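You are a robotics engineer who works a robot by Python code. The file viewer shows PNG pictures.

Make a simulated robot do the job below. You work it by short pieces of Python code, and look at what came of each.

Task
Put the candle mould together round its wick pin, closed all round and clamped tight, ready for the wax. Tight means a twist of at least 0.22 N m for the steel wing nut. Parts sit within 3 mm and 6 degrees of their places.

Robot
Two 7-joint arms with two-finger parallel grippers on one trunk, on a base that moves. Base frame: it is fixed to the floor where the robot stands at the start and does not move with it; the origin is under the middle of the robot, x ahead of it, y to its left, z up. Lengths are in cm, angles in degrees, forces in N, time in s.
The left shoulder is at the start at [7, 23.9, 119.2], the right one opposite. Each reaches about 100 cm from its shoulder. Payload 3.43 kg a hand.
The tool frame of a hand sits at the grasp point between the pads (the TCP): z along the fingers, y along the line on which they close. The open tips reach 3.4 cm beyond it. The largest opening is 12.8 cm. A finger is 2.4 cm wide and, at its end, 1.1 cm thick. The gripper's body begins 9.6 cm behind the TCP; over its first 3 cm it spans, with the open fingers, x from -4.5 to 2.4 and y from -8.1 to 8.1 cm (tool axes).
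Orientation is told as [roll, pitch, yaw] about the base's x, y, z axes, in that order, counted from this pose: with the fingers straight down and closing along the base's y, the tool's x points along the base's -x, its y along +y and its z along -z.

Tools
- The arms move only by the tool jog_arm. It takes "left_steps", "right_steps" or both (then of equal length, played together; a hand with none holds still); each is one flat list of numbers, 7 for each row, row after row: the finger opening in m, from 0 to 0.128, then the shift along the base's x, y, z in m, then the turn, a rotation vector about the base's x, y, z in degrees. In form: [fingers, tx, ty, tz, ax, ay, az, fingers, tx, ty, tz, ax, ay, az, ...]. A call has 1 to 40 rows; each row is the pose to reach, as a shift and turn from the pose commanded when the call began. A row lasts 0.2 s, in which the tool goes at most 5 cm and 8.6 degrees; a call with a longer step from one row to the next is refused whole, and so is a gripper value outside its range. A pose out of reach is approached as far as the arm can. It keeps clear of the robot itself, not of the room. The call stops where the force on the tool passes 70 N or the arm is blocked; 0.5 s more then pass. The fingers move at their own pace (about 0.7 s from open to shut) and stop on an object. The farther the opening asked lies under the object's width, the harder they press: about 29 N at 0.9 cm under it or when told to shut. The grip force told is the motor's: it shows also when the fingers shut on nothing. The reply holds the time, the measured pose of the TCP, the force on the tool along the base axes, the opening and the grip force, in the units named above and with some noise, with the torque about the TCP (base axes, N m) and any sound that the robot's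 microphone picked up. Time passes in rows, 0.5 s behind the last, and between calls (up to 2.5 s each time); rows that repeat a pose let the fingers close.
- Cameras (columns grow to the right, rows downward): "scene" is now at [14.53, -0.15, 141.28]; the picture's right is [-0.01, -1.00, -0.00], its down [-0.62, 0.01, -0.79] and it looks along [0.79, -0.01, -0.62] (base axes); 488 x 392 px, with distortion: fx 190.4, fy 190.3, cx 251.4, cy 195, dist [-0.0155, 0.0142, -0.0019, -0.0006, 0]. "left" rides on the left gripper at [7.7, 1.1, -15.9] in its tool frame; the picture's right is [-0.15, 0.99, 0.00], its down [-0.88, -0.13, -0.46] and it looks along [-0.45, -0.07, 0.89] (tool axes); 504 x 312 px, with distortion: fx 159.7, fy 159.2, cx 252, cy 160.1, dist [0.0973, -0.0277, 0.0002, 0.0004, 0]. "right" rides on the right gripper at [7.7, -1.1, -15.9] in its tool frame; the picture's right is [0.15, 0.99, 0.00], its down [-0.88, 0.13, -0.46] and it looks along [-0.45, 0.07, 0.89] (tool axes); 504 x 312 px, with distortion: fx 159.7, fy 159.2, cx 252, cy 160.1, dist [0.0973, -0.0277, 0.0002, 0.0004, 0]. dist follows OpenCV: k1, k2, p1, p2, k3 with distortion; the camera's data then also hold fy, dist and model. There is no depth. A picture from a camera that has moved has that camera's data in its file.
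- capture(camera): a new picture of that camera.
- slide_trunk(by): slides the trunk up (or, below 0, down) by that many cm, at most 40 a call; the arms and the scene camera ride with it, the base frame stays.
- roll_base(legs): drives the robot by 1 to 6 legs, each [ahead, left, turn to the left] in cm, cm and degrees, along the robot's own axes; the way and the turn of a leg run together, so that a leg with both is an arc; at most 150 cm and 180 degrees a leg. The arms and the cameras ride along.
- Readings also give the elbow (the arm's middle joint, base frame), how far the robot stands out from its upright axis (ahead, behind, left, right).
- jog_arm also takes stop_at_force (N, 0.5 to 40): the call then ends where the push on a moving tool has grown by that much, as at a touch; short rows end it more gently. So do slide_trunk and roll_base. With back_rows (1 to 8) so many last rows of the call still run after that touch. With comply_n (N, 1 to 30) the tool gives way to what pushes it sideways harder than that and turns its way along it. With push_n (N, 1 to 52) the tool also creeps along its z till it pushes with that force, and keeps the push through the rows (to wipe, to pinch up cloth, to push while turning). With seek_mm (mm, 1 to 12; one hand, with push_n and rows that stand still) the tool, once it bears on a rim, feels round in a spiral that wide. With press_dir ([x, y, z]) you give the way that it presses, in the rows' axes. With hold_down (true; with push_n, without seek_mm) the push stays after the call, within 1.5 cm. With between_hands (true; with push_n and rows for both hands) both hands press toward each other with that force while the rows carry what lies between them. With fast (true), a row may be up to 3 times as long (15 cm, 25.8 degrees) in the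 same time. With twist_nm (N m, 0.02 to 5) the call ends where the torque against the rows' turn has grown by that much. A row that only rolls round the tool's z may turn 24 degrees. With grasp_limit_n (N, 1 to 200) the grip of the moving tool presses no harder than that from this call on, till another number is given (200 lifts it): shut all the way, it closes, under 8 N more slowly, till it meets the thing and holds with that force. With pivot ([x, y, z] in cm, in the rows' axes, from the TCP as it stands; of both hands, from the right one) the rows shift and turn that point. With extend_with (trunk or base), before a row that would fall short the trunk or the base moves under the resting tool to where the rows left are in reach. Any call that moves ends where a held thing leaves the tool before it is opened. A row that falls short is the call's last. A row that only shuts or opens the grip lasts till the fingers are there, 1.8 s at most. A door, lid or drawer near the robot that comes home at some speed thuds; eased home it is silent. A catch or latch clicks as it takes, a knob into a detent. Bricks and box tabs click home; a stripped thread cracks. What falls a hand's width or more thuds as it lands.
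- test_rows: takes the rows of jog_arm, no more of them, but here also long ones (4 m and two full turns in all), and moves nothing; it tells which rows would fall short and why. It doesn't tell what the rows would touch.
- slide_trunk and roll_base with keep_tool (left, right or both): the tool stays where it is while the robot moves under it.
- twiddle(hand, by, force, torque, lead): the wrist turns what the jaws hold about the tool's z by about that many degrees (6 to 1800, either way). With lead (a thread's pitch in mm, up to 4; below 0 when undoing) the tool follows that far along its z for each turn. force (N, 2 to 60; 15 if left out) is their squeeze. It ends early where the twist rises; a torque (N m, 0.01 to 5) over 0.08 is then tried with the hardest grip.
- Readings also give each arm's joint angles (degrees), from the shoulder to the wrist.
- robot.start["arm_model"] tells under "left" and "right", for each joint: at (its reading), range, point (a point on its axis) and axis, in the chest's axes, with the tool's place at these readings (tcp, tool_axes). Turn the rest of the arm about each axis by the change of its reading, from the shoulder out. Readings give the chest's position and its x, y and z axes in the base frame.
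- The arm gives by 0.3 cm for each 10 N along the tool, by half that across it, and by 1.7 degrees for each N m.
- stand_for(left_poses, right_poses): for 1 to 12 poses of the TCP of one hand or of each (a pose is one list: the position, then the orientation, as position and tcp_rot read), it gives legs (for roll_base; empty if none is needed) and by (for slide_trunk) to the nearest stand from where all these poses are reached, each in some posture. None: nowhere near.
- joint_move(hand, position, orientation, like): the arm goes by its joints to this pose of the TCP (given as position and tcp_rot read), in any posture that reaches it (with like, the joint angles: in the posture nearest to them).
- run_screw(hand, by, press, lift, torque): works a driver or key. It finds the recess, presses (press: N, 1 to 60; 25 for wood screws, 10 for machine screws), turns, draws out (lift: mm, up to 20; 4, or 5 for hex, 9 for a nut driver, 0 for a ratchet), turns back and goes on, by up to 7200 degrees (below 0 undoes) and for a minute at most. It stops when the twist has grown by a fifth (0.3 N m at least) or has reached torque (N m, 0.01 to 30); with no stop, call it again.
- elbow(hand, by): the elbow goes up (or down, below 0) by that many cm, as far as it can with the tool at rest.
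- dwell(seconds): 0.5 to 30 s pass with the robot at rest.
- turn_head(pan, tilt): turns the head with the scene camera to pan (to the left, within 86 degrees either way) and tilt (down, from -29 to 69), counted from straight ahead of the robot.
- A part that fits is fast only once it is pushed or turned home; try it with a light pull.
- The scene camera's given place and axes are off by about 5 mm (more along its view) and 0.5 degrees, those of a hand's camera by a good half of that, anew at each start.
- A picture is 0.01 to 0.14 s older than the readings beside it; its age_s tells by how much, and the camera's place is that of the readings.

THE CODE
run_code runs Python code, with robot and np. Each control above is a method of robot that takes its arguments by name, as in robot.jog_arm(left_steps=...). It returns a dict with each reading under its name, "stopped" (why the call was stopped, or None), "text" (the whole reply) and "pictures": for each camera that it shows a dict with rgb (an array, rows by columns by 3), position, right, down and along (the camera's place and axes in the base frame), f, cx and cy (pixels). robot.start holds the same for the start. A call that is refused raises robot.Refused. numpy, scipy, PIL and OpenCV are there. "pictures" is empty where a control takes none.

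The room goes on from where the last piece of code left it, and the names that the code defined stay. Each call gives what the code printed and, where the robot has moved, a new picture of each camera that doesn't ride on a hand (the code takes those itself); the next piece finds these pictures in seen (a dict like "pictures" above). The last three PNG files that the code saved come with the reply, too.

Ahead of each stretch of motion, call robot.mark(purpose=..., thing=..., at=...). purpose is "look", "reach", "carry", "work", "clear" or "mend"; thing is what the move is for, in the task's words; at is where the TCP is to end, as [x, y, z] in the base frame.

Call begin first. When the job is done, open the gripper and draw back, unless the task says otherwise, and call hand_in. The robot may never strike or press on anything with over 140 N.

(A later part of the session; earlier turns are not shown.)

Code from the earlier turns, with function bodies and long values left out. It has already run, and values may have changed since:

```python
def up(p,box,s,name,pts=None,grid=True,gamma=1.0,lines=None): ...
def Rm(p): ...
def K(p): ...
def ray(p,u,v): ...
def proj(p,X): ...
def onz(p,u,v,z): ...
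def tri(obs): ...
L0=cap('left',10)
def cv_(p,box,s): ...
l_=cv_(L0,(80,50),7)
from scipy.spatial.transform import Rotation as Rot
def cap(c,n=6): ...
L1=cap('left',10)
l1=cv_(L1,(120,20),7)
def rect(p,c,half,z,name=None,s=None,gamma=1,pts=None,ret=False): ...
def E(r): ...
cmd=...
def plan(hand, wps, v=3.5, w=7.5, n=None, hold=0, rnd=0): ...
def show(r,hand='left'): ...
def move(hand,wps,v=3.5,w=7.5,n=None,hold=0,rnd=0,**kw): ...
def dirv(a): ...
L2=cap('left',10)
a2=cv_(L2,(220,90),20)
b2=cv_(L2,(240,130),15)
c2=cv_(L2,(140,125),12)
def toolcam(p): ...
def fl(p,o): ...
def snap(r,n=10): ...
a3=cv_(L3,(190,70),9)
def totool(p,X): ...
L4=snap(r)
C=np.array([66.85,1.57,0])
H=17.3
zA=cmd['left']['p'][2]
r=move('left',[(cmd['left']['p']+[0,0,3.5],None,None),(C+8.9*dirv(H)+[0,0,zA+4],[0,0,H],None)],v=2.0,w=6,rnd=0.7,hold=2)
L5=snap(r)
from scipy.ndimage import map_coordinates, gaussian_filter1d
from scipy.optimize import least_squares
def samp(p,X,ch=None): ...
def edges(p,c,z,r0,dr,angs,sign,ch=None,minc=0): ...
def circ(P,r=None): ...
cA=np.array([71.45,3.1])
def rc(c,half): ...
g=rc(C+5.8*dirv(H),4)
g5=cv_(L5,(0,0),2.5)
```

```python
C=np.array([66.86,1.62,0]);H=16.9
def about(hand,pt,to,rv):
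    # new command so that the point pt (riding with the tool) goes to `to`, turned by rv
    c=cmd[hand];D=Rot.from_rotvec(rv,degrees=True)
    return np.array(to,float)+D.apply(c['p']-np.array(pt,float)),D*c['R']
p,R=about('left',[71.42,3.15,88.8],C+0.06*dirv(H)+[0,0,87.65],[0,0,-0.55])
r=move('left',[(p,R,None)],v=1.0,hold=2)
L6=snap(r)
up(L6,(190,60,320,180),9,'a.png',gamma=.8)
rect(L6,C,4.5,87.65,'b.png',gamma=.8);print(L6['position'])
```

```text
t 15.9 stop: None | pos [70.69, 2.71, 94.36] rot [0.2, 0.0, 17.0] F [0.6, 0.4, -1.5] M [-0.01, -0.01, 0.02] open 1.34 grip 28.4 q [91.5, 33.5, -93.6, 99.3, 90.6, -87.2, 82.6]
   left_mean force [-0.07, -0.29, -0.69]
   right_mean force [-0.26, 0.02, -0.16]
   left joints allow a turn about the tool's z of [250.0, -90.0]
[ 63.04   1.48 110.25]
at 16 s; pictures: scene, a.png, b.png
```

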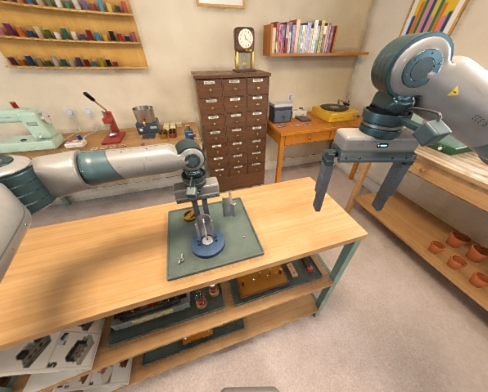

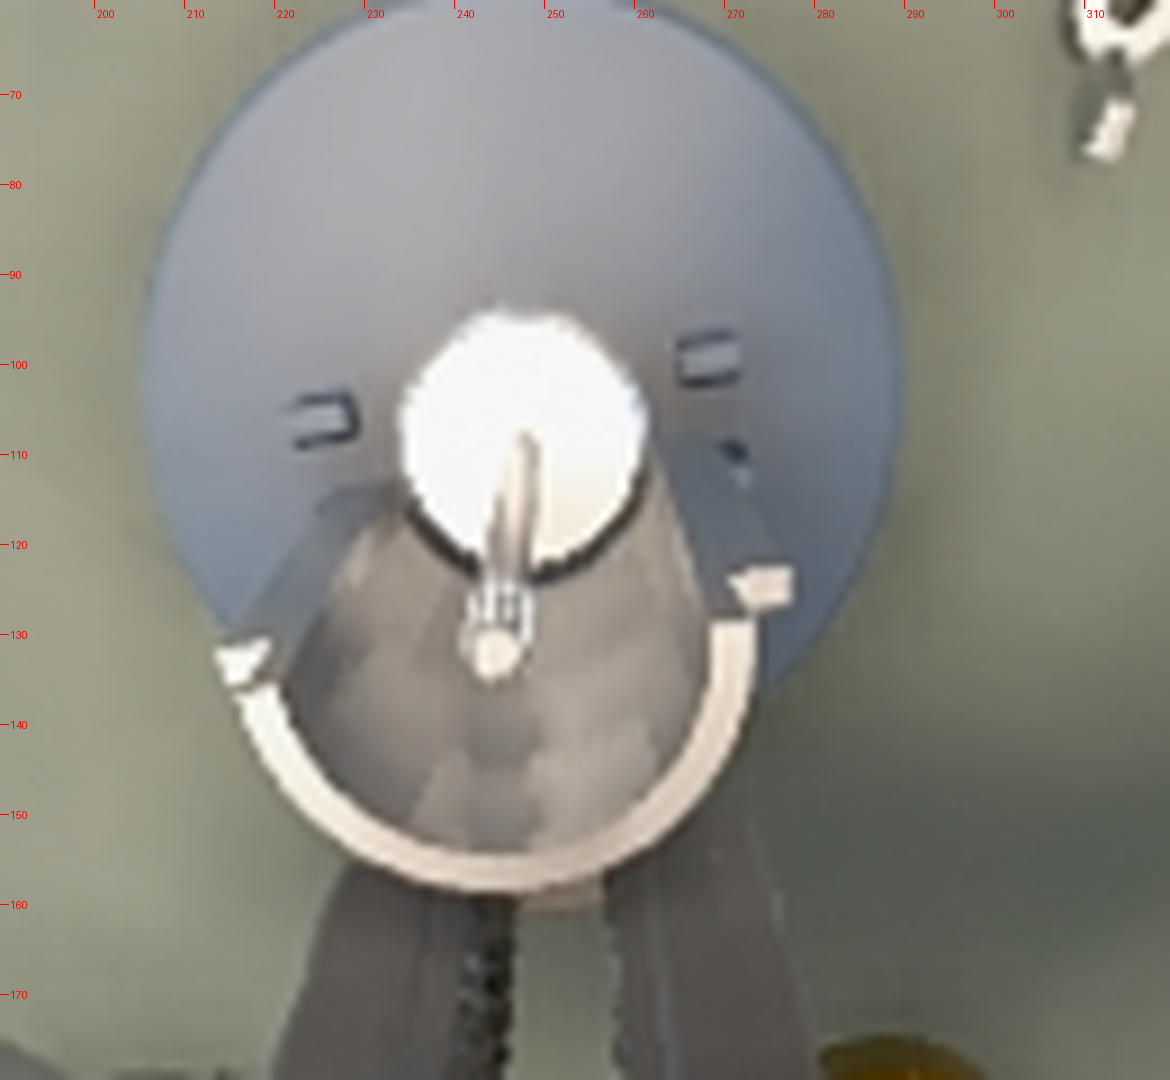

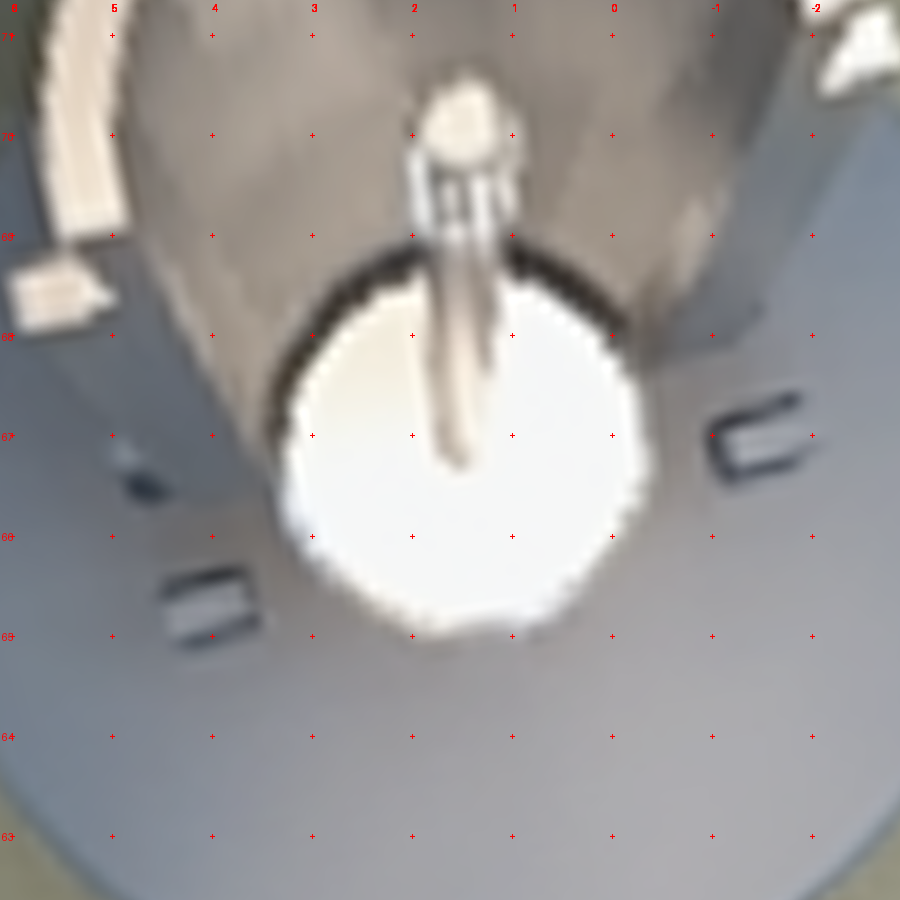

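```python
def carry(pa,X,pb): return pb['position']+Rm(pb).T@(Rm(pa)@(np.array(X,float)-pa['position']))
print('foot',carry(L5,[71.415,3.15,88.8],L6),'top',carry(L5,[71.465,3.12,98.7],L6))
P,uv=edges(L6,C,87.2,1.8,.4,np.r_[20:340:6],-1);print('boss',circ(P))
P,uv=edges(L6,C,86.3,5.8,.5,np.r_[70:325:4],-1,[0,0,1]);print('base',circ(P))
a6=cv_(L6,(190,60),9);b5=cv_(L5,(180,30),8)
print('pin',onz(*a6(494,655),97.87),tri([l_(436,592),l1(489,397),b2(645,1005),a6(494,655),b5(420,262)]))
print('lugs',onz(*a6(322,418),86.7),onz(*a6(710,358),86.7))
```

```text
foot [67.006  1.492 87.697] top [67.038  1.462 97.597]
boss (array([66.913,  1.477,  1.81 ]), np.float64(0.038), 54)
base (array([66.959,  1.46 ,  5.843]), np.float64(0.017), 64)
pin [66.925  1.477 97.87 ] (array([66.868,  1.552, 97.865]), [array([0.23, 0.36]), array([-0.1 ,  0.22]), array([ 0.57, -0.13]), array([ 1.03, -0.57]), array([-0.84,  0.52])])
lugs [67.09  -1.634 86.7  ] [65.343  4.144 86.7  ]
at 16 s; pictures: none, as the robot has not moved
```

```python
c0=dict(cmd['left'])
r=move('left',[(cmd['left']['p']+[0,0,-1.75],None,None)],n=12,hold=2,stop_at_force=4)
L7=snap(r)
up(L7,(190,60,320,180),9,'a.png',gamma=.8)
print(c0['p'])
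print('foot',carry(L5,[71.415,3.15,88.8],L7),'top',carry(L5,[71.465,3.12,98.7],L7))
P,uv=edges(L7,C,87.2,1.8,.4,np.r_[110:290:6],-1);print('boss',circ(P))
P,uv=edges(L7,C,86.3,5.8,.5,np.r_[70:325:4],-1,[0,0,1]);print('base',circ(P))
up(cap('scene',6),(170,190,250,270),12,'b.png')
```

```text
t 18.5 stop: stopped in row 11 (left hand): the force on the tool changed by as much as was asked; the commanded pose now lies on the row's line, as far along as the tool got | pos [70.67, 2.59, 93.24] rot [0.2, 0.1, 17.0] F [0.1, 1.2, -0.3] M [0.06, 0.01, -0.05] open 1.34 grip 29.0 q [90.4, 33.4, -93.8, 99.1, 89.6, -86.6, 82.6]
   left joints allow a turn about the tool's z of [250.0, -90.0]
   stopped in row 11 (left hand) the force on the tool changed by as much as was asked; the commanded pose now lies on the row's line, as far along as the tool got
[70.855  2.666 94.35 ]
foot [67.052  1.452 86.683] top [67.094  1.413 96.583]
boss (array([67.036,  1.542,  1.839]), np.float64(0.054), 30)
base (array([67.066,  1.468,  5.889]), np.float64(0.021), 64)
at 19 s; pictures: scene, a.png, b.png
```

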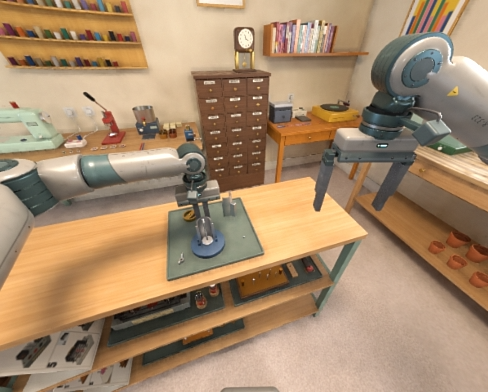

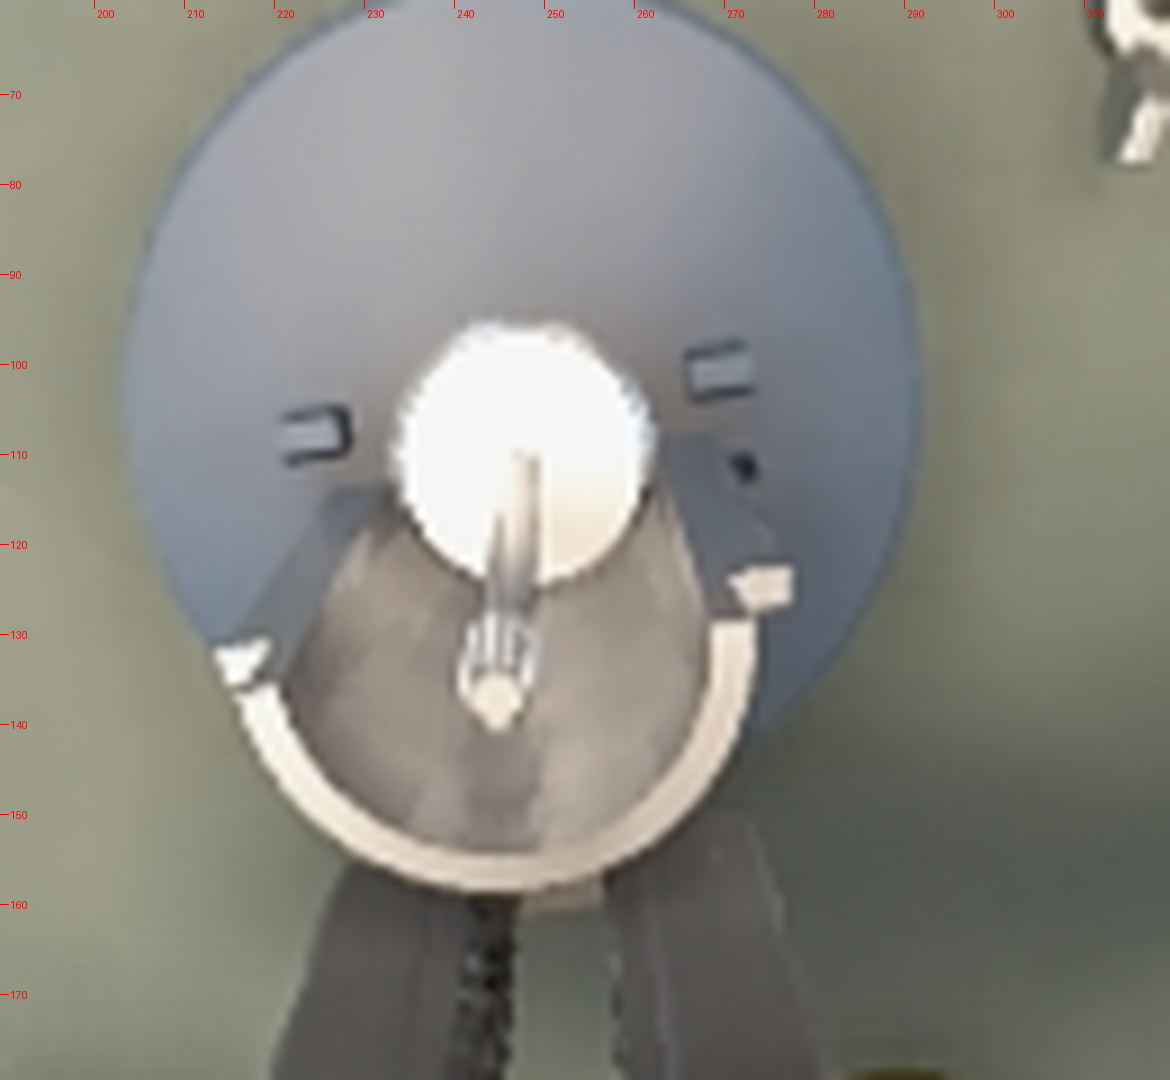

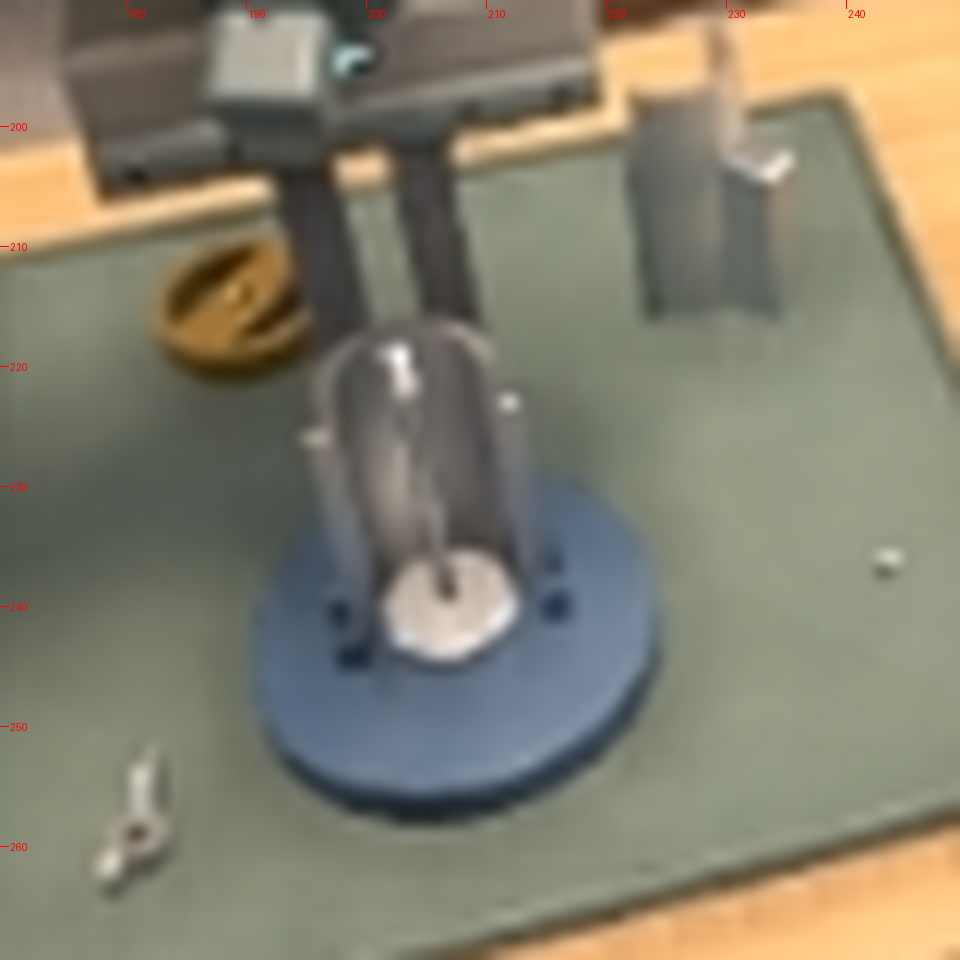

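```python
cmd['left']=dict(p=c0['p']+[0,0,-1.18],R=c0['R'],o=0.)
robot.mark(purpose='work',thing='first mould half',at=list(cmd['left']['p']))
r=move('left',[(cmd['left']['p']+[0,0,-0.2],None,None)],n=3,hold=3,stop_at_force=8)
L8=snap(r)
up(L8,(190,60,320,180),9,'a.png',gamma=.8)
print('foot',carry(L5,[71.415,3.15,88.8],L8),'top',carry(L5,[71.465,3.12,98.7],L8),L8['position'])
P,uv=edges(L8,C,87.4,1.8,.4,np.r_[110:290:6],-1);print('boss',circ(P))
P,uv=edges(L8,C,86.5,5.8,.5,np.r_[70:325:4],-1,[0,0,1]);print('base',circ(P))
t=carry(L5,[71.465,3.12,98.7],L8)
P,uv=edges(L8,t,t[2],2.0,.25,np.arange(-62,98,4),1);print('rim in',circ(P))
```

```text
t 19.9 stop: None | pos [70.66, 2.61, 93.23] rot [0.0, 0.0, 17.1] F [-0.7, -0.8, 4.0] M [-0.01, 0.02, -0.04] open 1.34 grip 29.1 q [90.3, 33.5, -93.7, 99.1, 89.5, -86.4, 82.5]
   left_mean force [-0.31, -0.11, 4.04]
   right_mean force [-0.01, 0.01, 0.4]
   left joints allow a turn about the tool's z of [250.0, -90.0]
foot [67.063  1.505 86.485] top [67.074  1.5   96.386] [ 63.05   1.55 109.03]
boss (array([66.987,  1.615,  1.812]), np.float64(0.042), 30)
base (array([67.015,  1.519,  5.796]), np.float64(0.021), 64)
rim in (array([67.086,  1.509,  1.986]), np.float64(0.007), 40)
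at 20 s; pictures: scene, a.png
```

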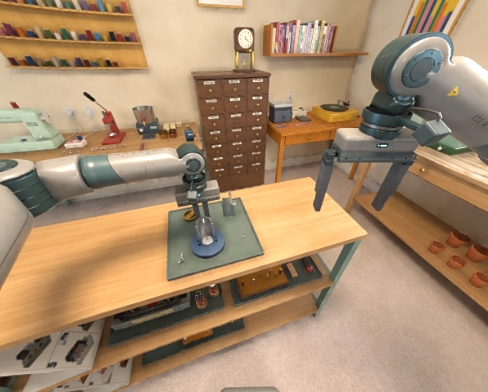

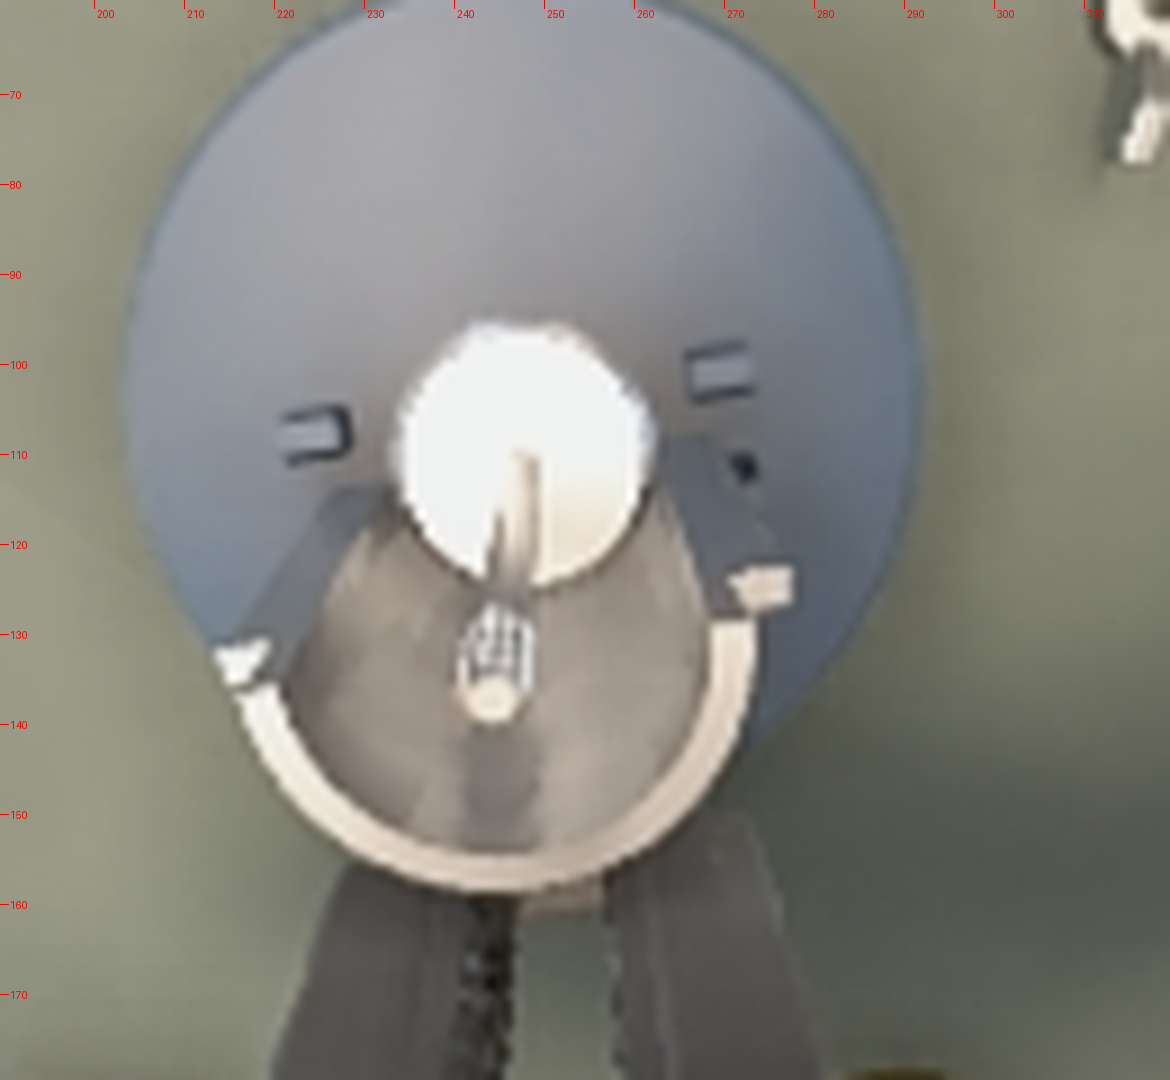

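```python
e5=cv_(L5,(140,135),12)
F={'h1':[e5(281,394),c2(671,291)],'h2':[e5(226,467),c2(575,271)],'h3':[e5(436,486),c2(656,408)],'t1':[e5(574,667),c2(658,657)],'t2':[e5(372,905),c2(345,572)]}
for k,o in F.items(): print(k,*tri(o))
for p in (L2,L5):
    P,uv=edges(p,[83.1,-3.9],94.7,2.38,.35,np.arange(-190,-80,4),-1);print(circ(P),circ(P,2.38))
rect(L5,(82.5,-5),4,94.7,'a.png');rect(L2,(82.5,-5),4,94.7,'b.png')
```

```text
h1 [80.55  -7.322 91.509] [array([0.01, 0.23]), array([ 0.16, -0.09])]
h2 [81.684 -7.977 91.59 ] [array([0.02, 0.72]), array([ 0.52, -0.3 ])]
h3 [81.428 -5.587 91.713] [array([0.01, 0.17]), array([ 0.11, -0.07])]
t1 [81.396 -2.958 94.736] [array([0.01, 0.3 ]), array([ 0.18, -0.14])]
t2 [85.165 -5.229 94.603] [array([-0.  ,  0.25]), array([ 0.17, -0.13])]
(array([83.464, -3.831,  2.456]), np.float64(0.008), 28) (array([83.399, -3.886]), np.float64(0.01), 28)
(array([83.006, -3.99 ,  2.133]), np.float64(0.031), 28) (array([83.215, -3.778]), np.float64(0.021), 28)
at 20 s; pictures: a.png, b.png
```

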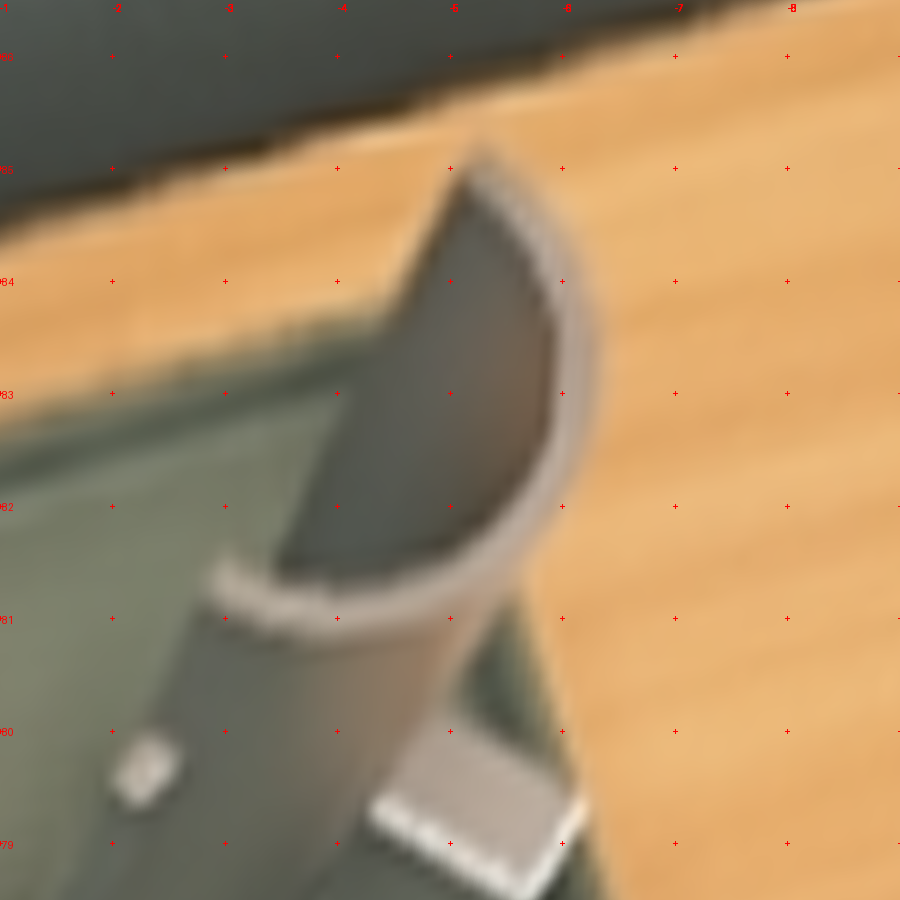

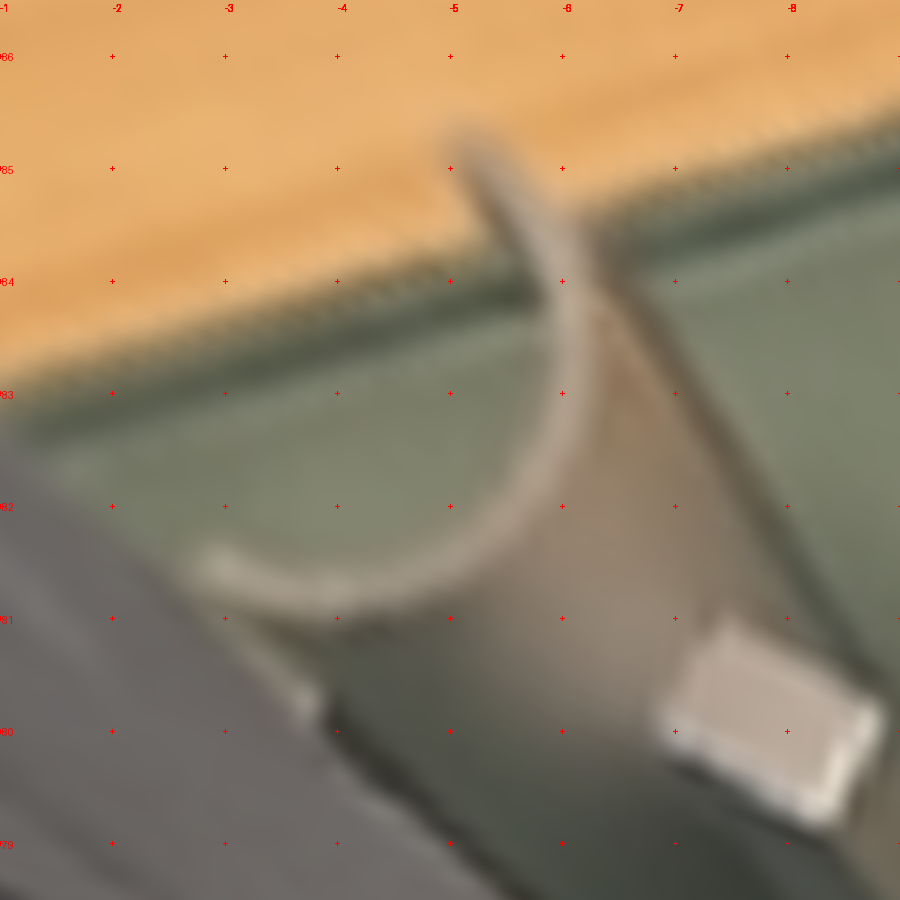

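```python
gB=np.array([83.3,-3.95,0])+3.95*dirv(-121)
p0=cmd['left']['p'].copy()
robot.mark(purpose='clear',thing='first mould half',at=list(p0+[0,0,9]))
rows1,e1=plan('left',[(p0+[0,0,0.1],None,3.2)],n=3)
sv=cmd['left'];cmd['left']=e1
wp=[(p0+0.8*dirv(H)+[0,0,8.5],None,3.6),(gB+[0.15,0,101.5],[0,0,-115],4),(gB+[0.15,0,99.5],[0,0,-121],4)]
rows,_=plan('left',wp,v=3,w=8,rnd=.8);cmd['left']=sv
t=robot.test_rows(left_steps=rows);print(t['text'],len(rows)//7)
if 'every row' in t['text']:
    r=move('left',[(p0+[0,0,0.1],None,3.2)],n=3)
    L9=snap(r)
    robot.mark(purpose='reach',thing='second mould half',at=list(gB+[0,0,91.6]))
    r=move('left',wp,v=3,w=8,rnd=.8)
    L10=snap(r)
    up(L9,(190,60,320,180),9,'a.png',gamma=.8)
    up(L10,(150,60,400,215),5,'b.png',gamma=.8)
    rect(L10,(82.5,-5),4,94.7,'c.png')
```

```text
every row is in reach 26
t 21.9 stop: None | pos [70.62, 2.78, 93.23] rot [0.2, -0.2, 17.0] F [0.0, 0.3, -0.4] M [0.0, 0.03, -0.01] open 3.14 grip 0.1 q [90.3, 33.5, -93.8, 99.3, 89.3, -86.4, 82.8]
   left joints allow a turn about the tool's z of [250.0, -90.0]
t 27.6 stop: None | pos [81.38, -7.38, 99.68] rot [-0.1, -0.2, -120.9] F [-0.3, 0.4, -0.3] M [0.01, -0.01, -0.01] open 4.07 grip 0.1 q [92.8, 13.5, -87.9, 67.1, 91.6, -93.5, -67.3]
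   left joints allow a turn about the tool's z of [100.0, -240.0]
at 28 s; pictures: scene, a.png, b.png, c.png
```

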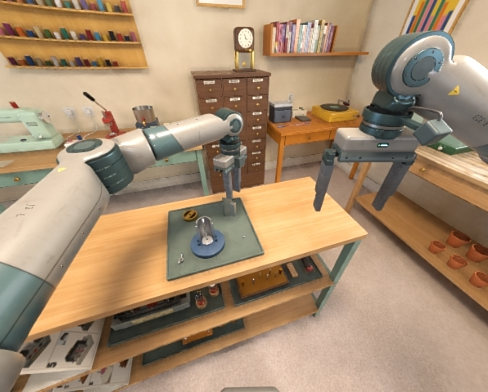

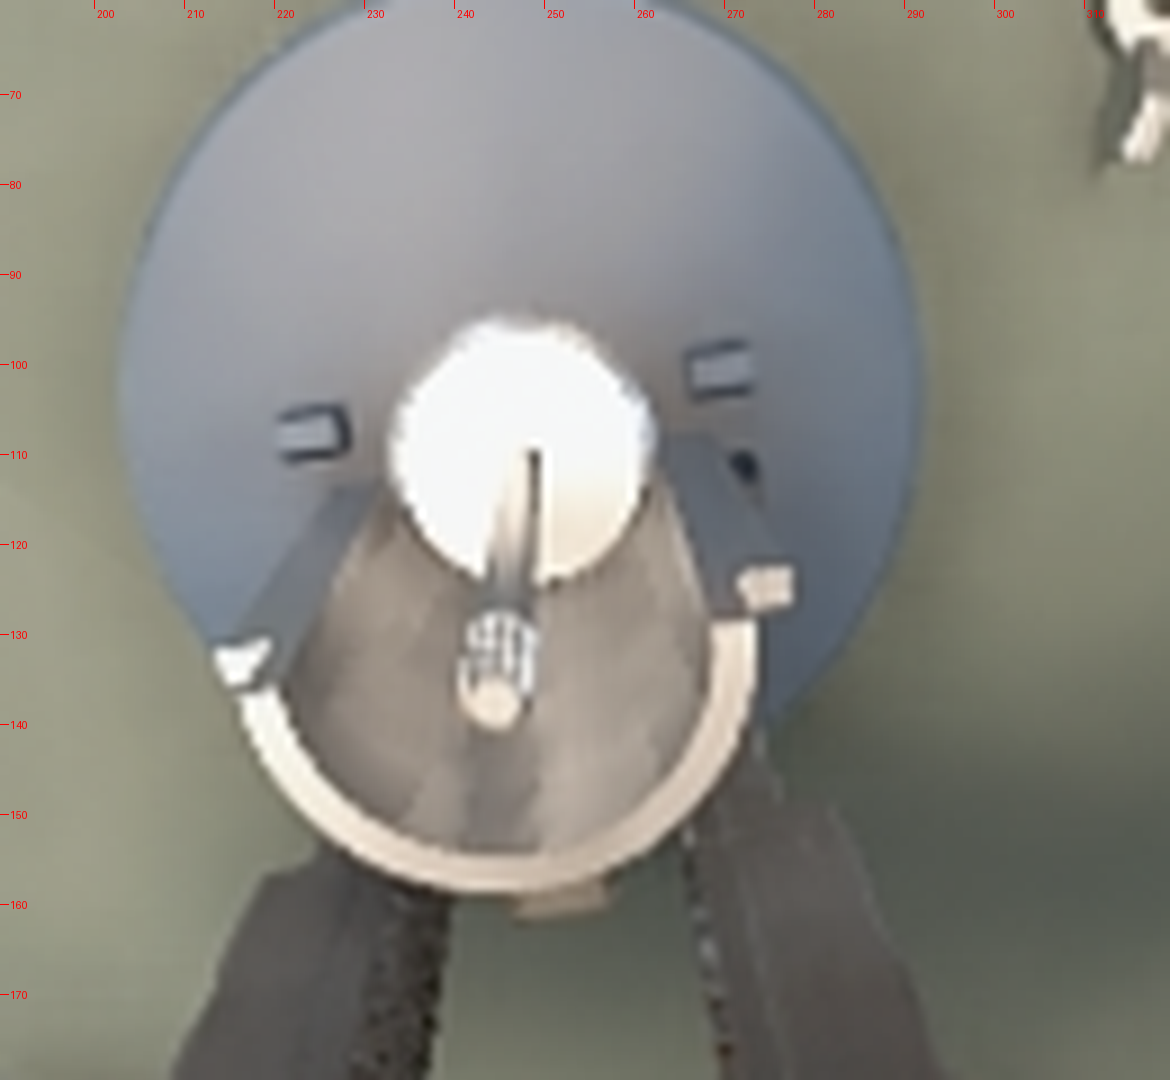

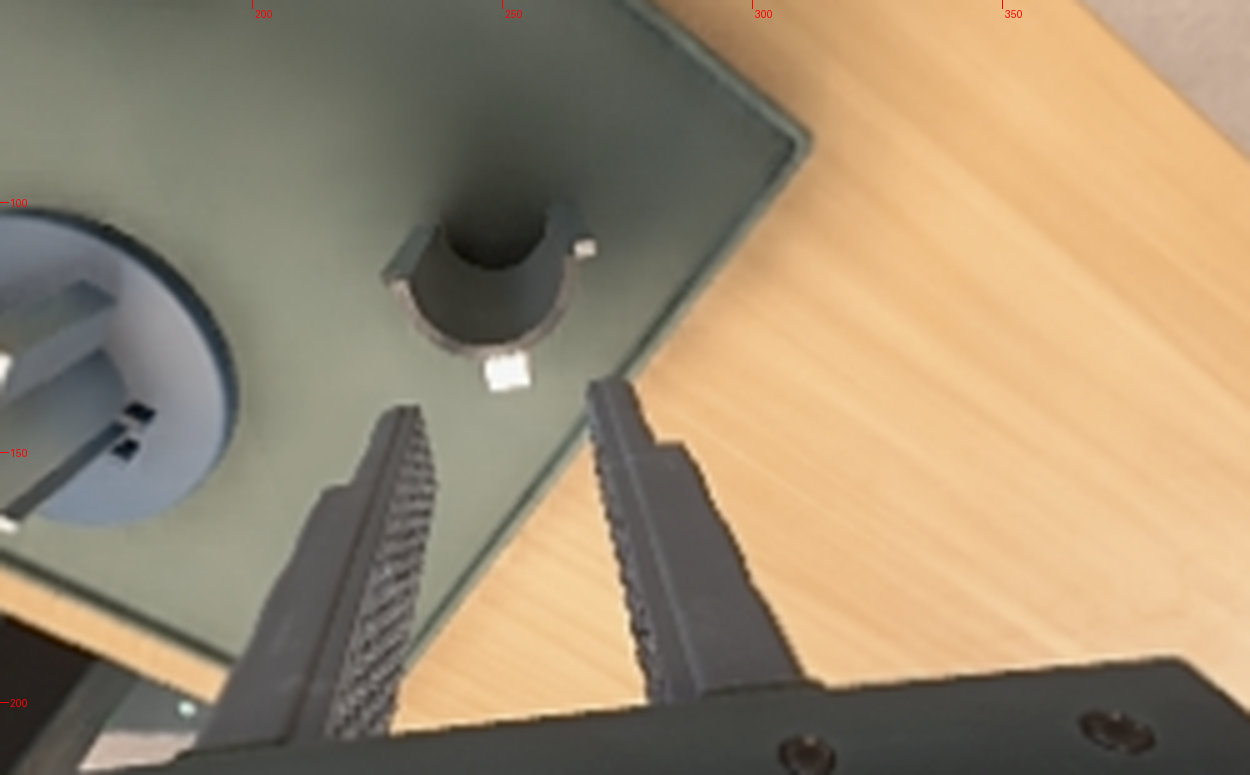

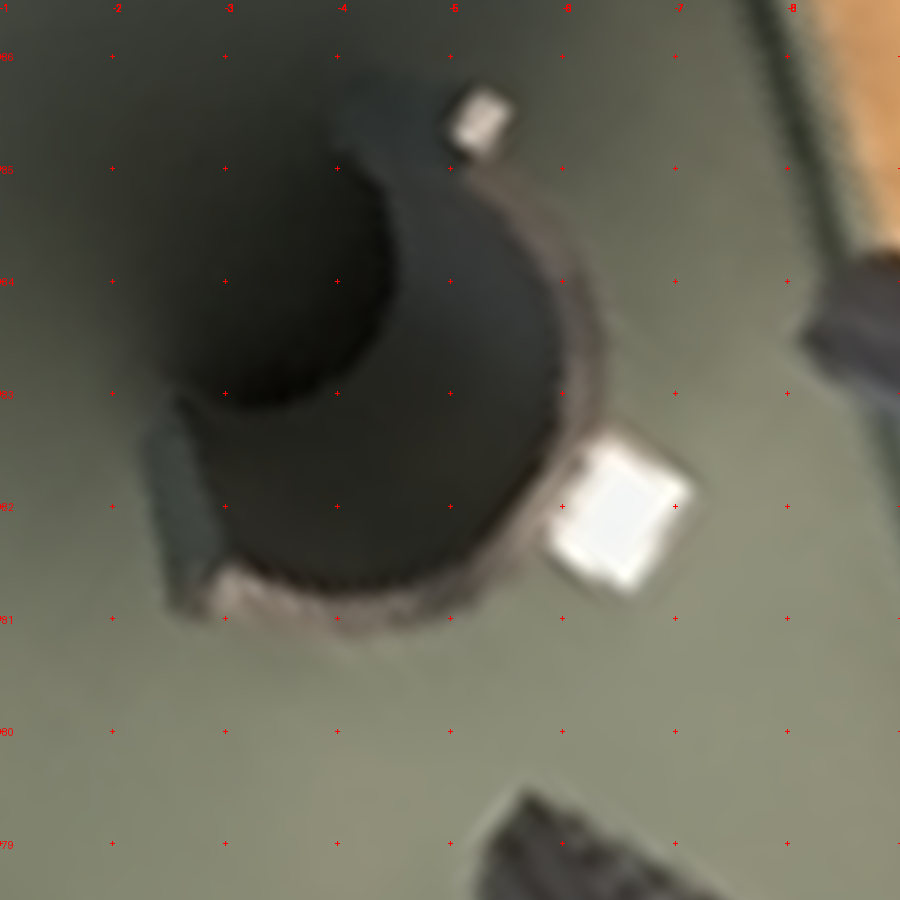

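```python
P,uv=edges(L10,[83.25,-4.0],94.7,2.0,.3,np.arange(-200,-42,4),1);cb=circ(P,1.99);print(circ(P),cb)
P,uv=edges(L10,[83.25,-4.0],84.85,2.0,.3,np.arange(-190,-50,4),1);print(circ(P),circ(P,2.0))
t=carry(L5,[71.465,3.12,98.7],L10);f=carry(L5,[71.415,3.15,88.8],L10);print(t,f,L10['position'])
g=rc((82.5,-5),4)
d=g(222,571)-g(472,163);hB=np.degrees(np.arctan2(d[1],d[0]))+90-360;print(hB,(g(222,571)+g(472,163))/2)
def toz(p,xy,z0,z): return p['position'][:2]+(xy-p['position'][:2])*(p['position'][2]-z)/(p['position'][2]-z0)
he=toz(L10,(g(630,592)+g(695,490))/2,94.7,91.72);d=he-cb[0];print(he,np.degrees(np.arctan2(d[1],d[0])),np.linalg.norm(d))
u=carry(L5,np.array([71.465,3.12,98.7])+dirv(17.45),L10)-t;print('held heading',np.degrees(np.arctan2(u[1],u[0])))
up(L10,(60,90,210,215),8,'a.png',gamma=.8)
```

```text
(array([83.192, -4.032,  2.001]), np.float64(0.011), 40) (array([83.184, -4.044]), np.float64(0.01), 40)
(array([83.149, -4.09 ,  1.952]), np.float64(0.011), 35) (array([83.183, -4.041]), np.float64(0.014), 35)
[ 83.269  -4.072 102.652] [83.249 -4.094 92.752] [ 86.33  -1.38 115.28]
-121.49768024038357 [83.238 -4.084]
[81.019 -7.687] -120.72365997072133 4.237515951545025
held heading -120.87139608937713
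at 28 s; pictures: a.png
```

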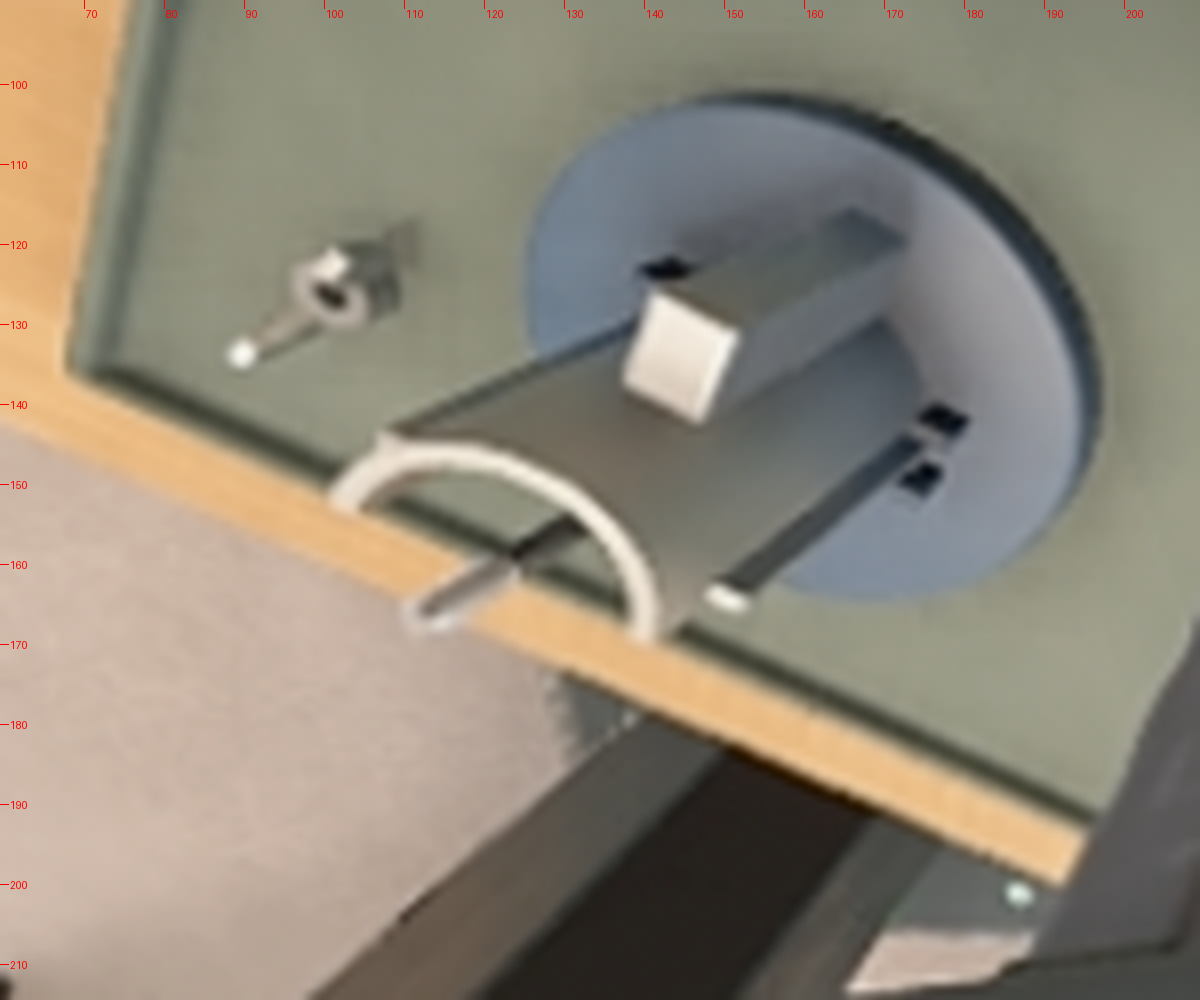

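```python
p,R=about('left',[83.26,-4.08,102.65],[83.185,-4.043,94.68],[0,0,-0.2])
r=move('left',[(p,R,2.9)],v=2.5)
L11=snap(r)
t=carry(L5,[71.465,3.12,98.7],L11)
P,uv=edges(L11,t,t[2],2.0,.3,np.arange(-200,-42,4),1);cb=circ(P);print(t,cb)
up(L11,(190,70,320,190),9,'a.png',gamma=.8)
if np.linalg.norm(cb[0][:2]-t[:2])<0.15:
    r=move('left',[(cmd['left']['p'],None,0.0)],n=3,hold=3)
    L12=snap(r);up(L12,(190,70,320,190),9,'b.png',gamma=.8)
    t=carry(L5,[71.465,3.12,98.7],L12)
    P,uv=edges(L12,t,t[2],2.0,.3,np.arange(-200,-42,4),1);print(t,circ(P))
print(cmd['left']['p'])
```

```text
t 29.0 stop: None | pos [81.06, -7.32, 91.65] rot [0.1, 0.1, -121.0] F [0.8, -0.5, 0.3] M [0.01, -0.03, -0.01] open 2.86 grip 0.0 q [87.3, 13.7, -90.8, 67.9, 87.9, -87.5, -66.8]
   left joints allow a turn about the tool's z of [100.0, -240.0]
[83.112 -4.088 94.779] (array([82.943, -4.159,  2.089]), np.float64(0.048), 40)
[81.329 -7.292 91.53 ]
at 29 s; pictures: scene, a.png
```

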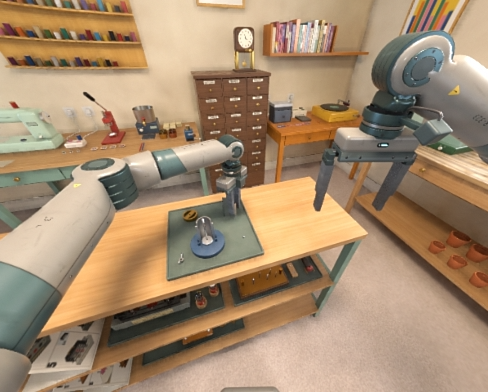

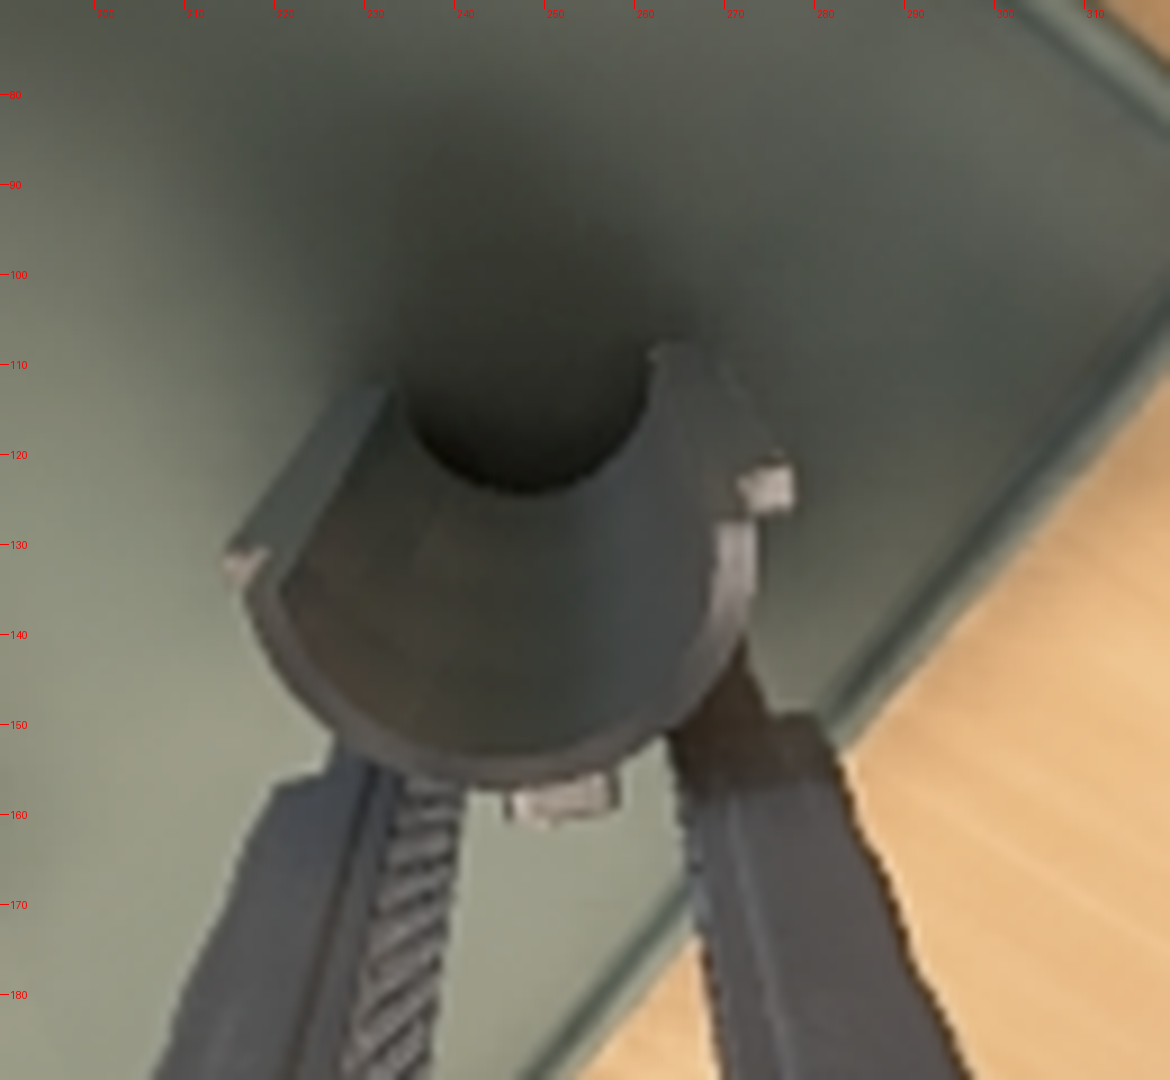

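```python
r=move('left',[(cmd['left']['p'],None,0.0)],n=3,hold=3)
L12=snap(r);up(L12,(190,70,320,190),9,'a.png',gamma=.8)
zB=cmd['left']['p'][2]
if 1.2<r['left_opening']<1.5:
    off=np.array([0.15,0.03,0])
    def tcpB(ax,psi,dz): return (np.array([ax[0],ax[1],zB+dz])+4.0*dirv(psi)+off,[0,0,psi],None)
    HB=H-180
    robot.mark(purpose='carry',thing='second mould half',at=list(C+4*dirv(HB)+[0,0,93.2]))
    wp=[(cmd['left']['p']+[0,0,3.5],None,None),tcpB((68,-6.5),-150,4.2),tcpB((62.5,-2.0),HB,4.0),tcpB(C+2.0*dirv(HB),HB,3.3)]
    r=move('left',wp,v=2.0,w=6,rnd=0.9,hold=2)
    L13=snap(r);up(L13,(190,40,320,170),9,'b.png',gamma=.8);print(L13['position'])
```

```text
t 30.8 stop: None | pos [81.06, -7.3, 91.65] rot [0.0, -0.1, -121.1] F [-0.1, 0.1, 0.5] M [0.01, -0.01, 0.02] open 1.33 grip 29.2 q [87.2, 13.9, -90.7, 67.8, 88.0, -87.5, -67.0]
   left_mean force [0.1, -0.12, -0.02]
   right_mean force [-0.01, 0.11, 0.06]
   left joints allow a turn about the tool's z of [100.0, -240.0]
t 35.9 stop: None | pos [61.18, -0.02, 94.94] rot [0.1, -0.2, -163.2] F [0.2, 0.4, -1.2] M [0.01, 0.01, 0.04] open 1.33 grip 29.5 q [88.8, 35.1, -89.3, 117.3, 89.1, -90.2, -81.0]
   left_mean force [-0.36, 0.08, -1.23]
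   right_mean force [-0.21, -0.29, 0.09]
   left joints allow a turn about the tool's z of [90.0, -250.0]
[ 68.74   1.21 110.73]
at 36 s; pictures: scene, a.png, b.png
```

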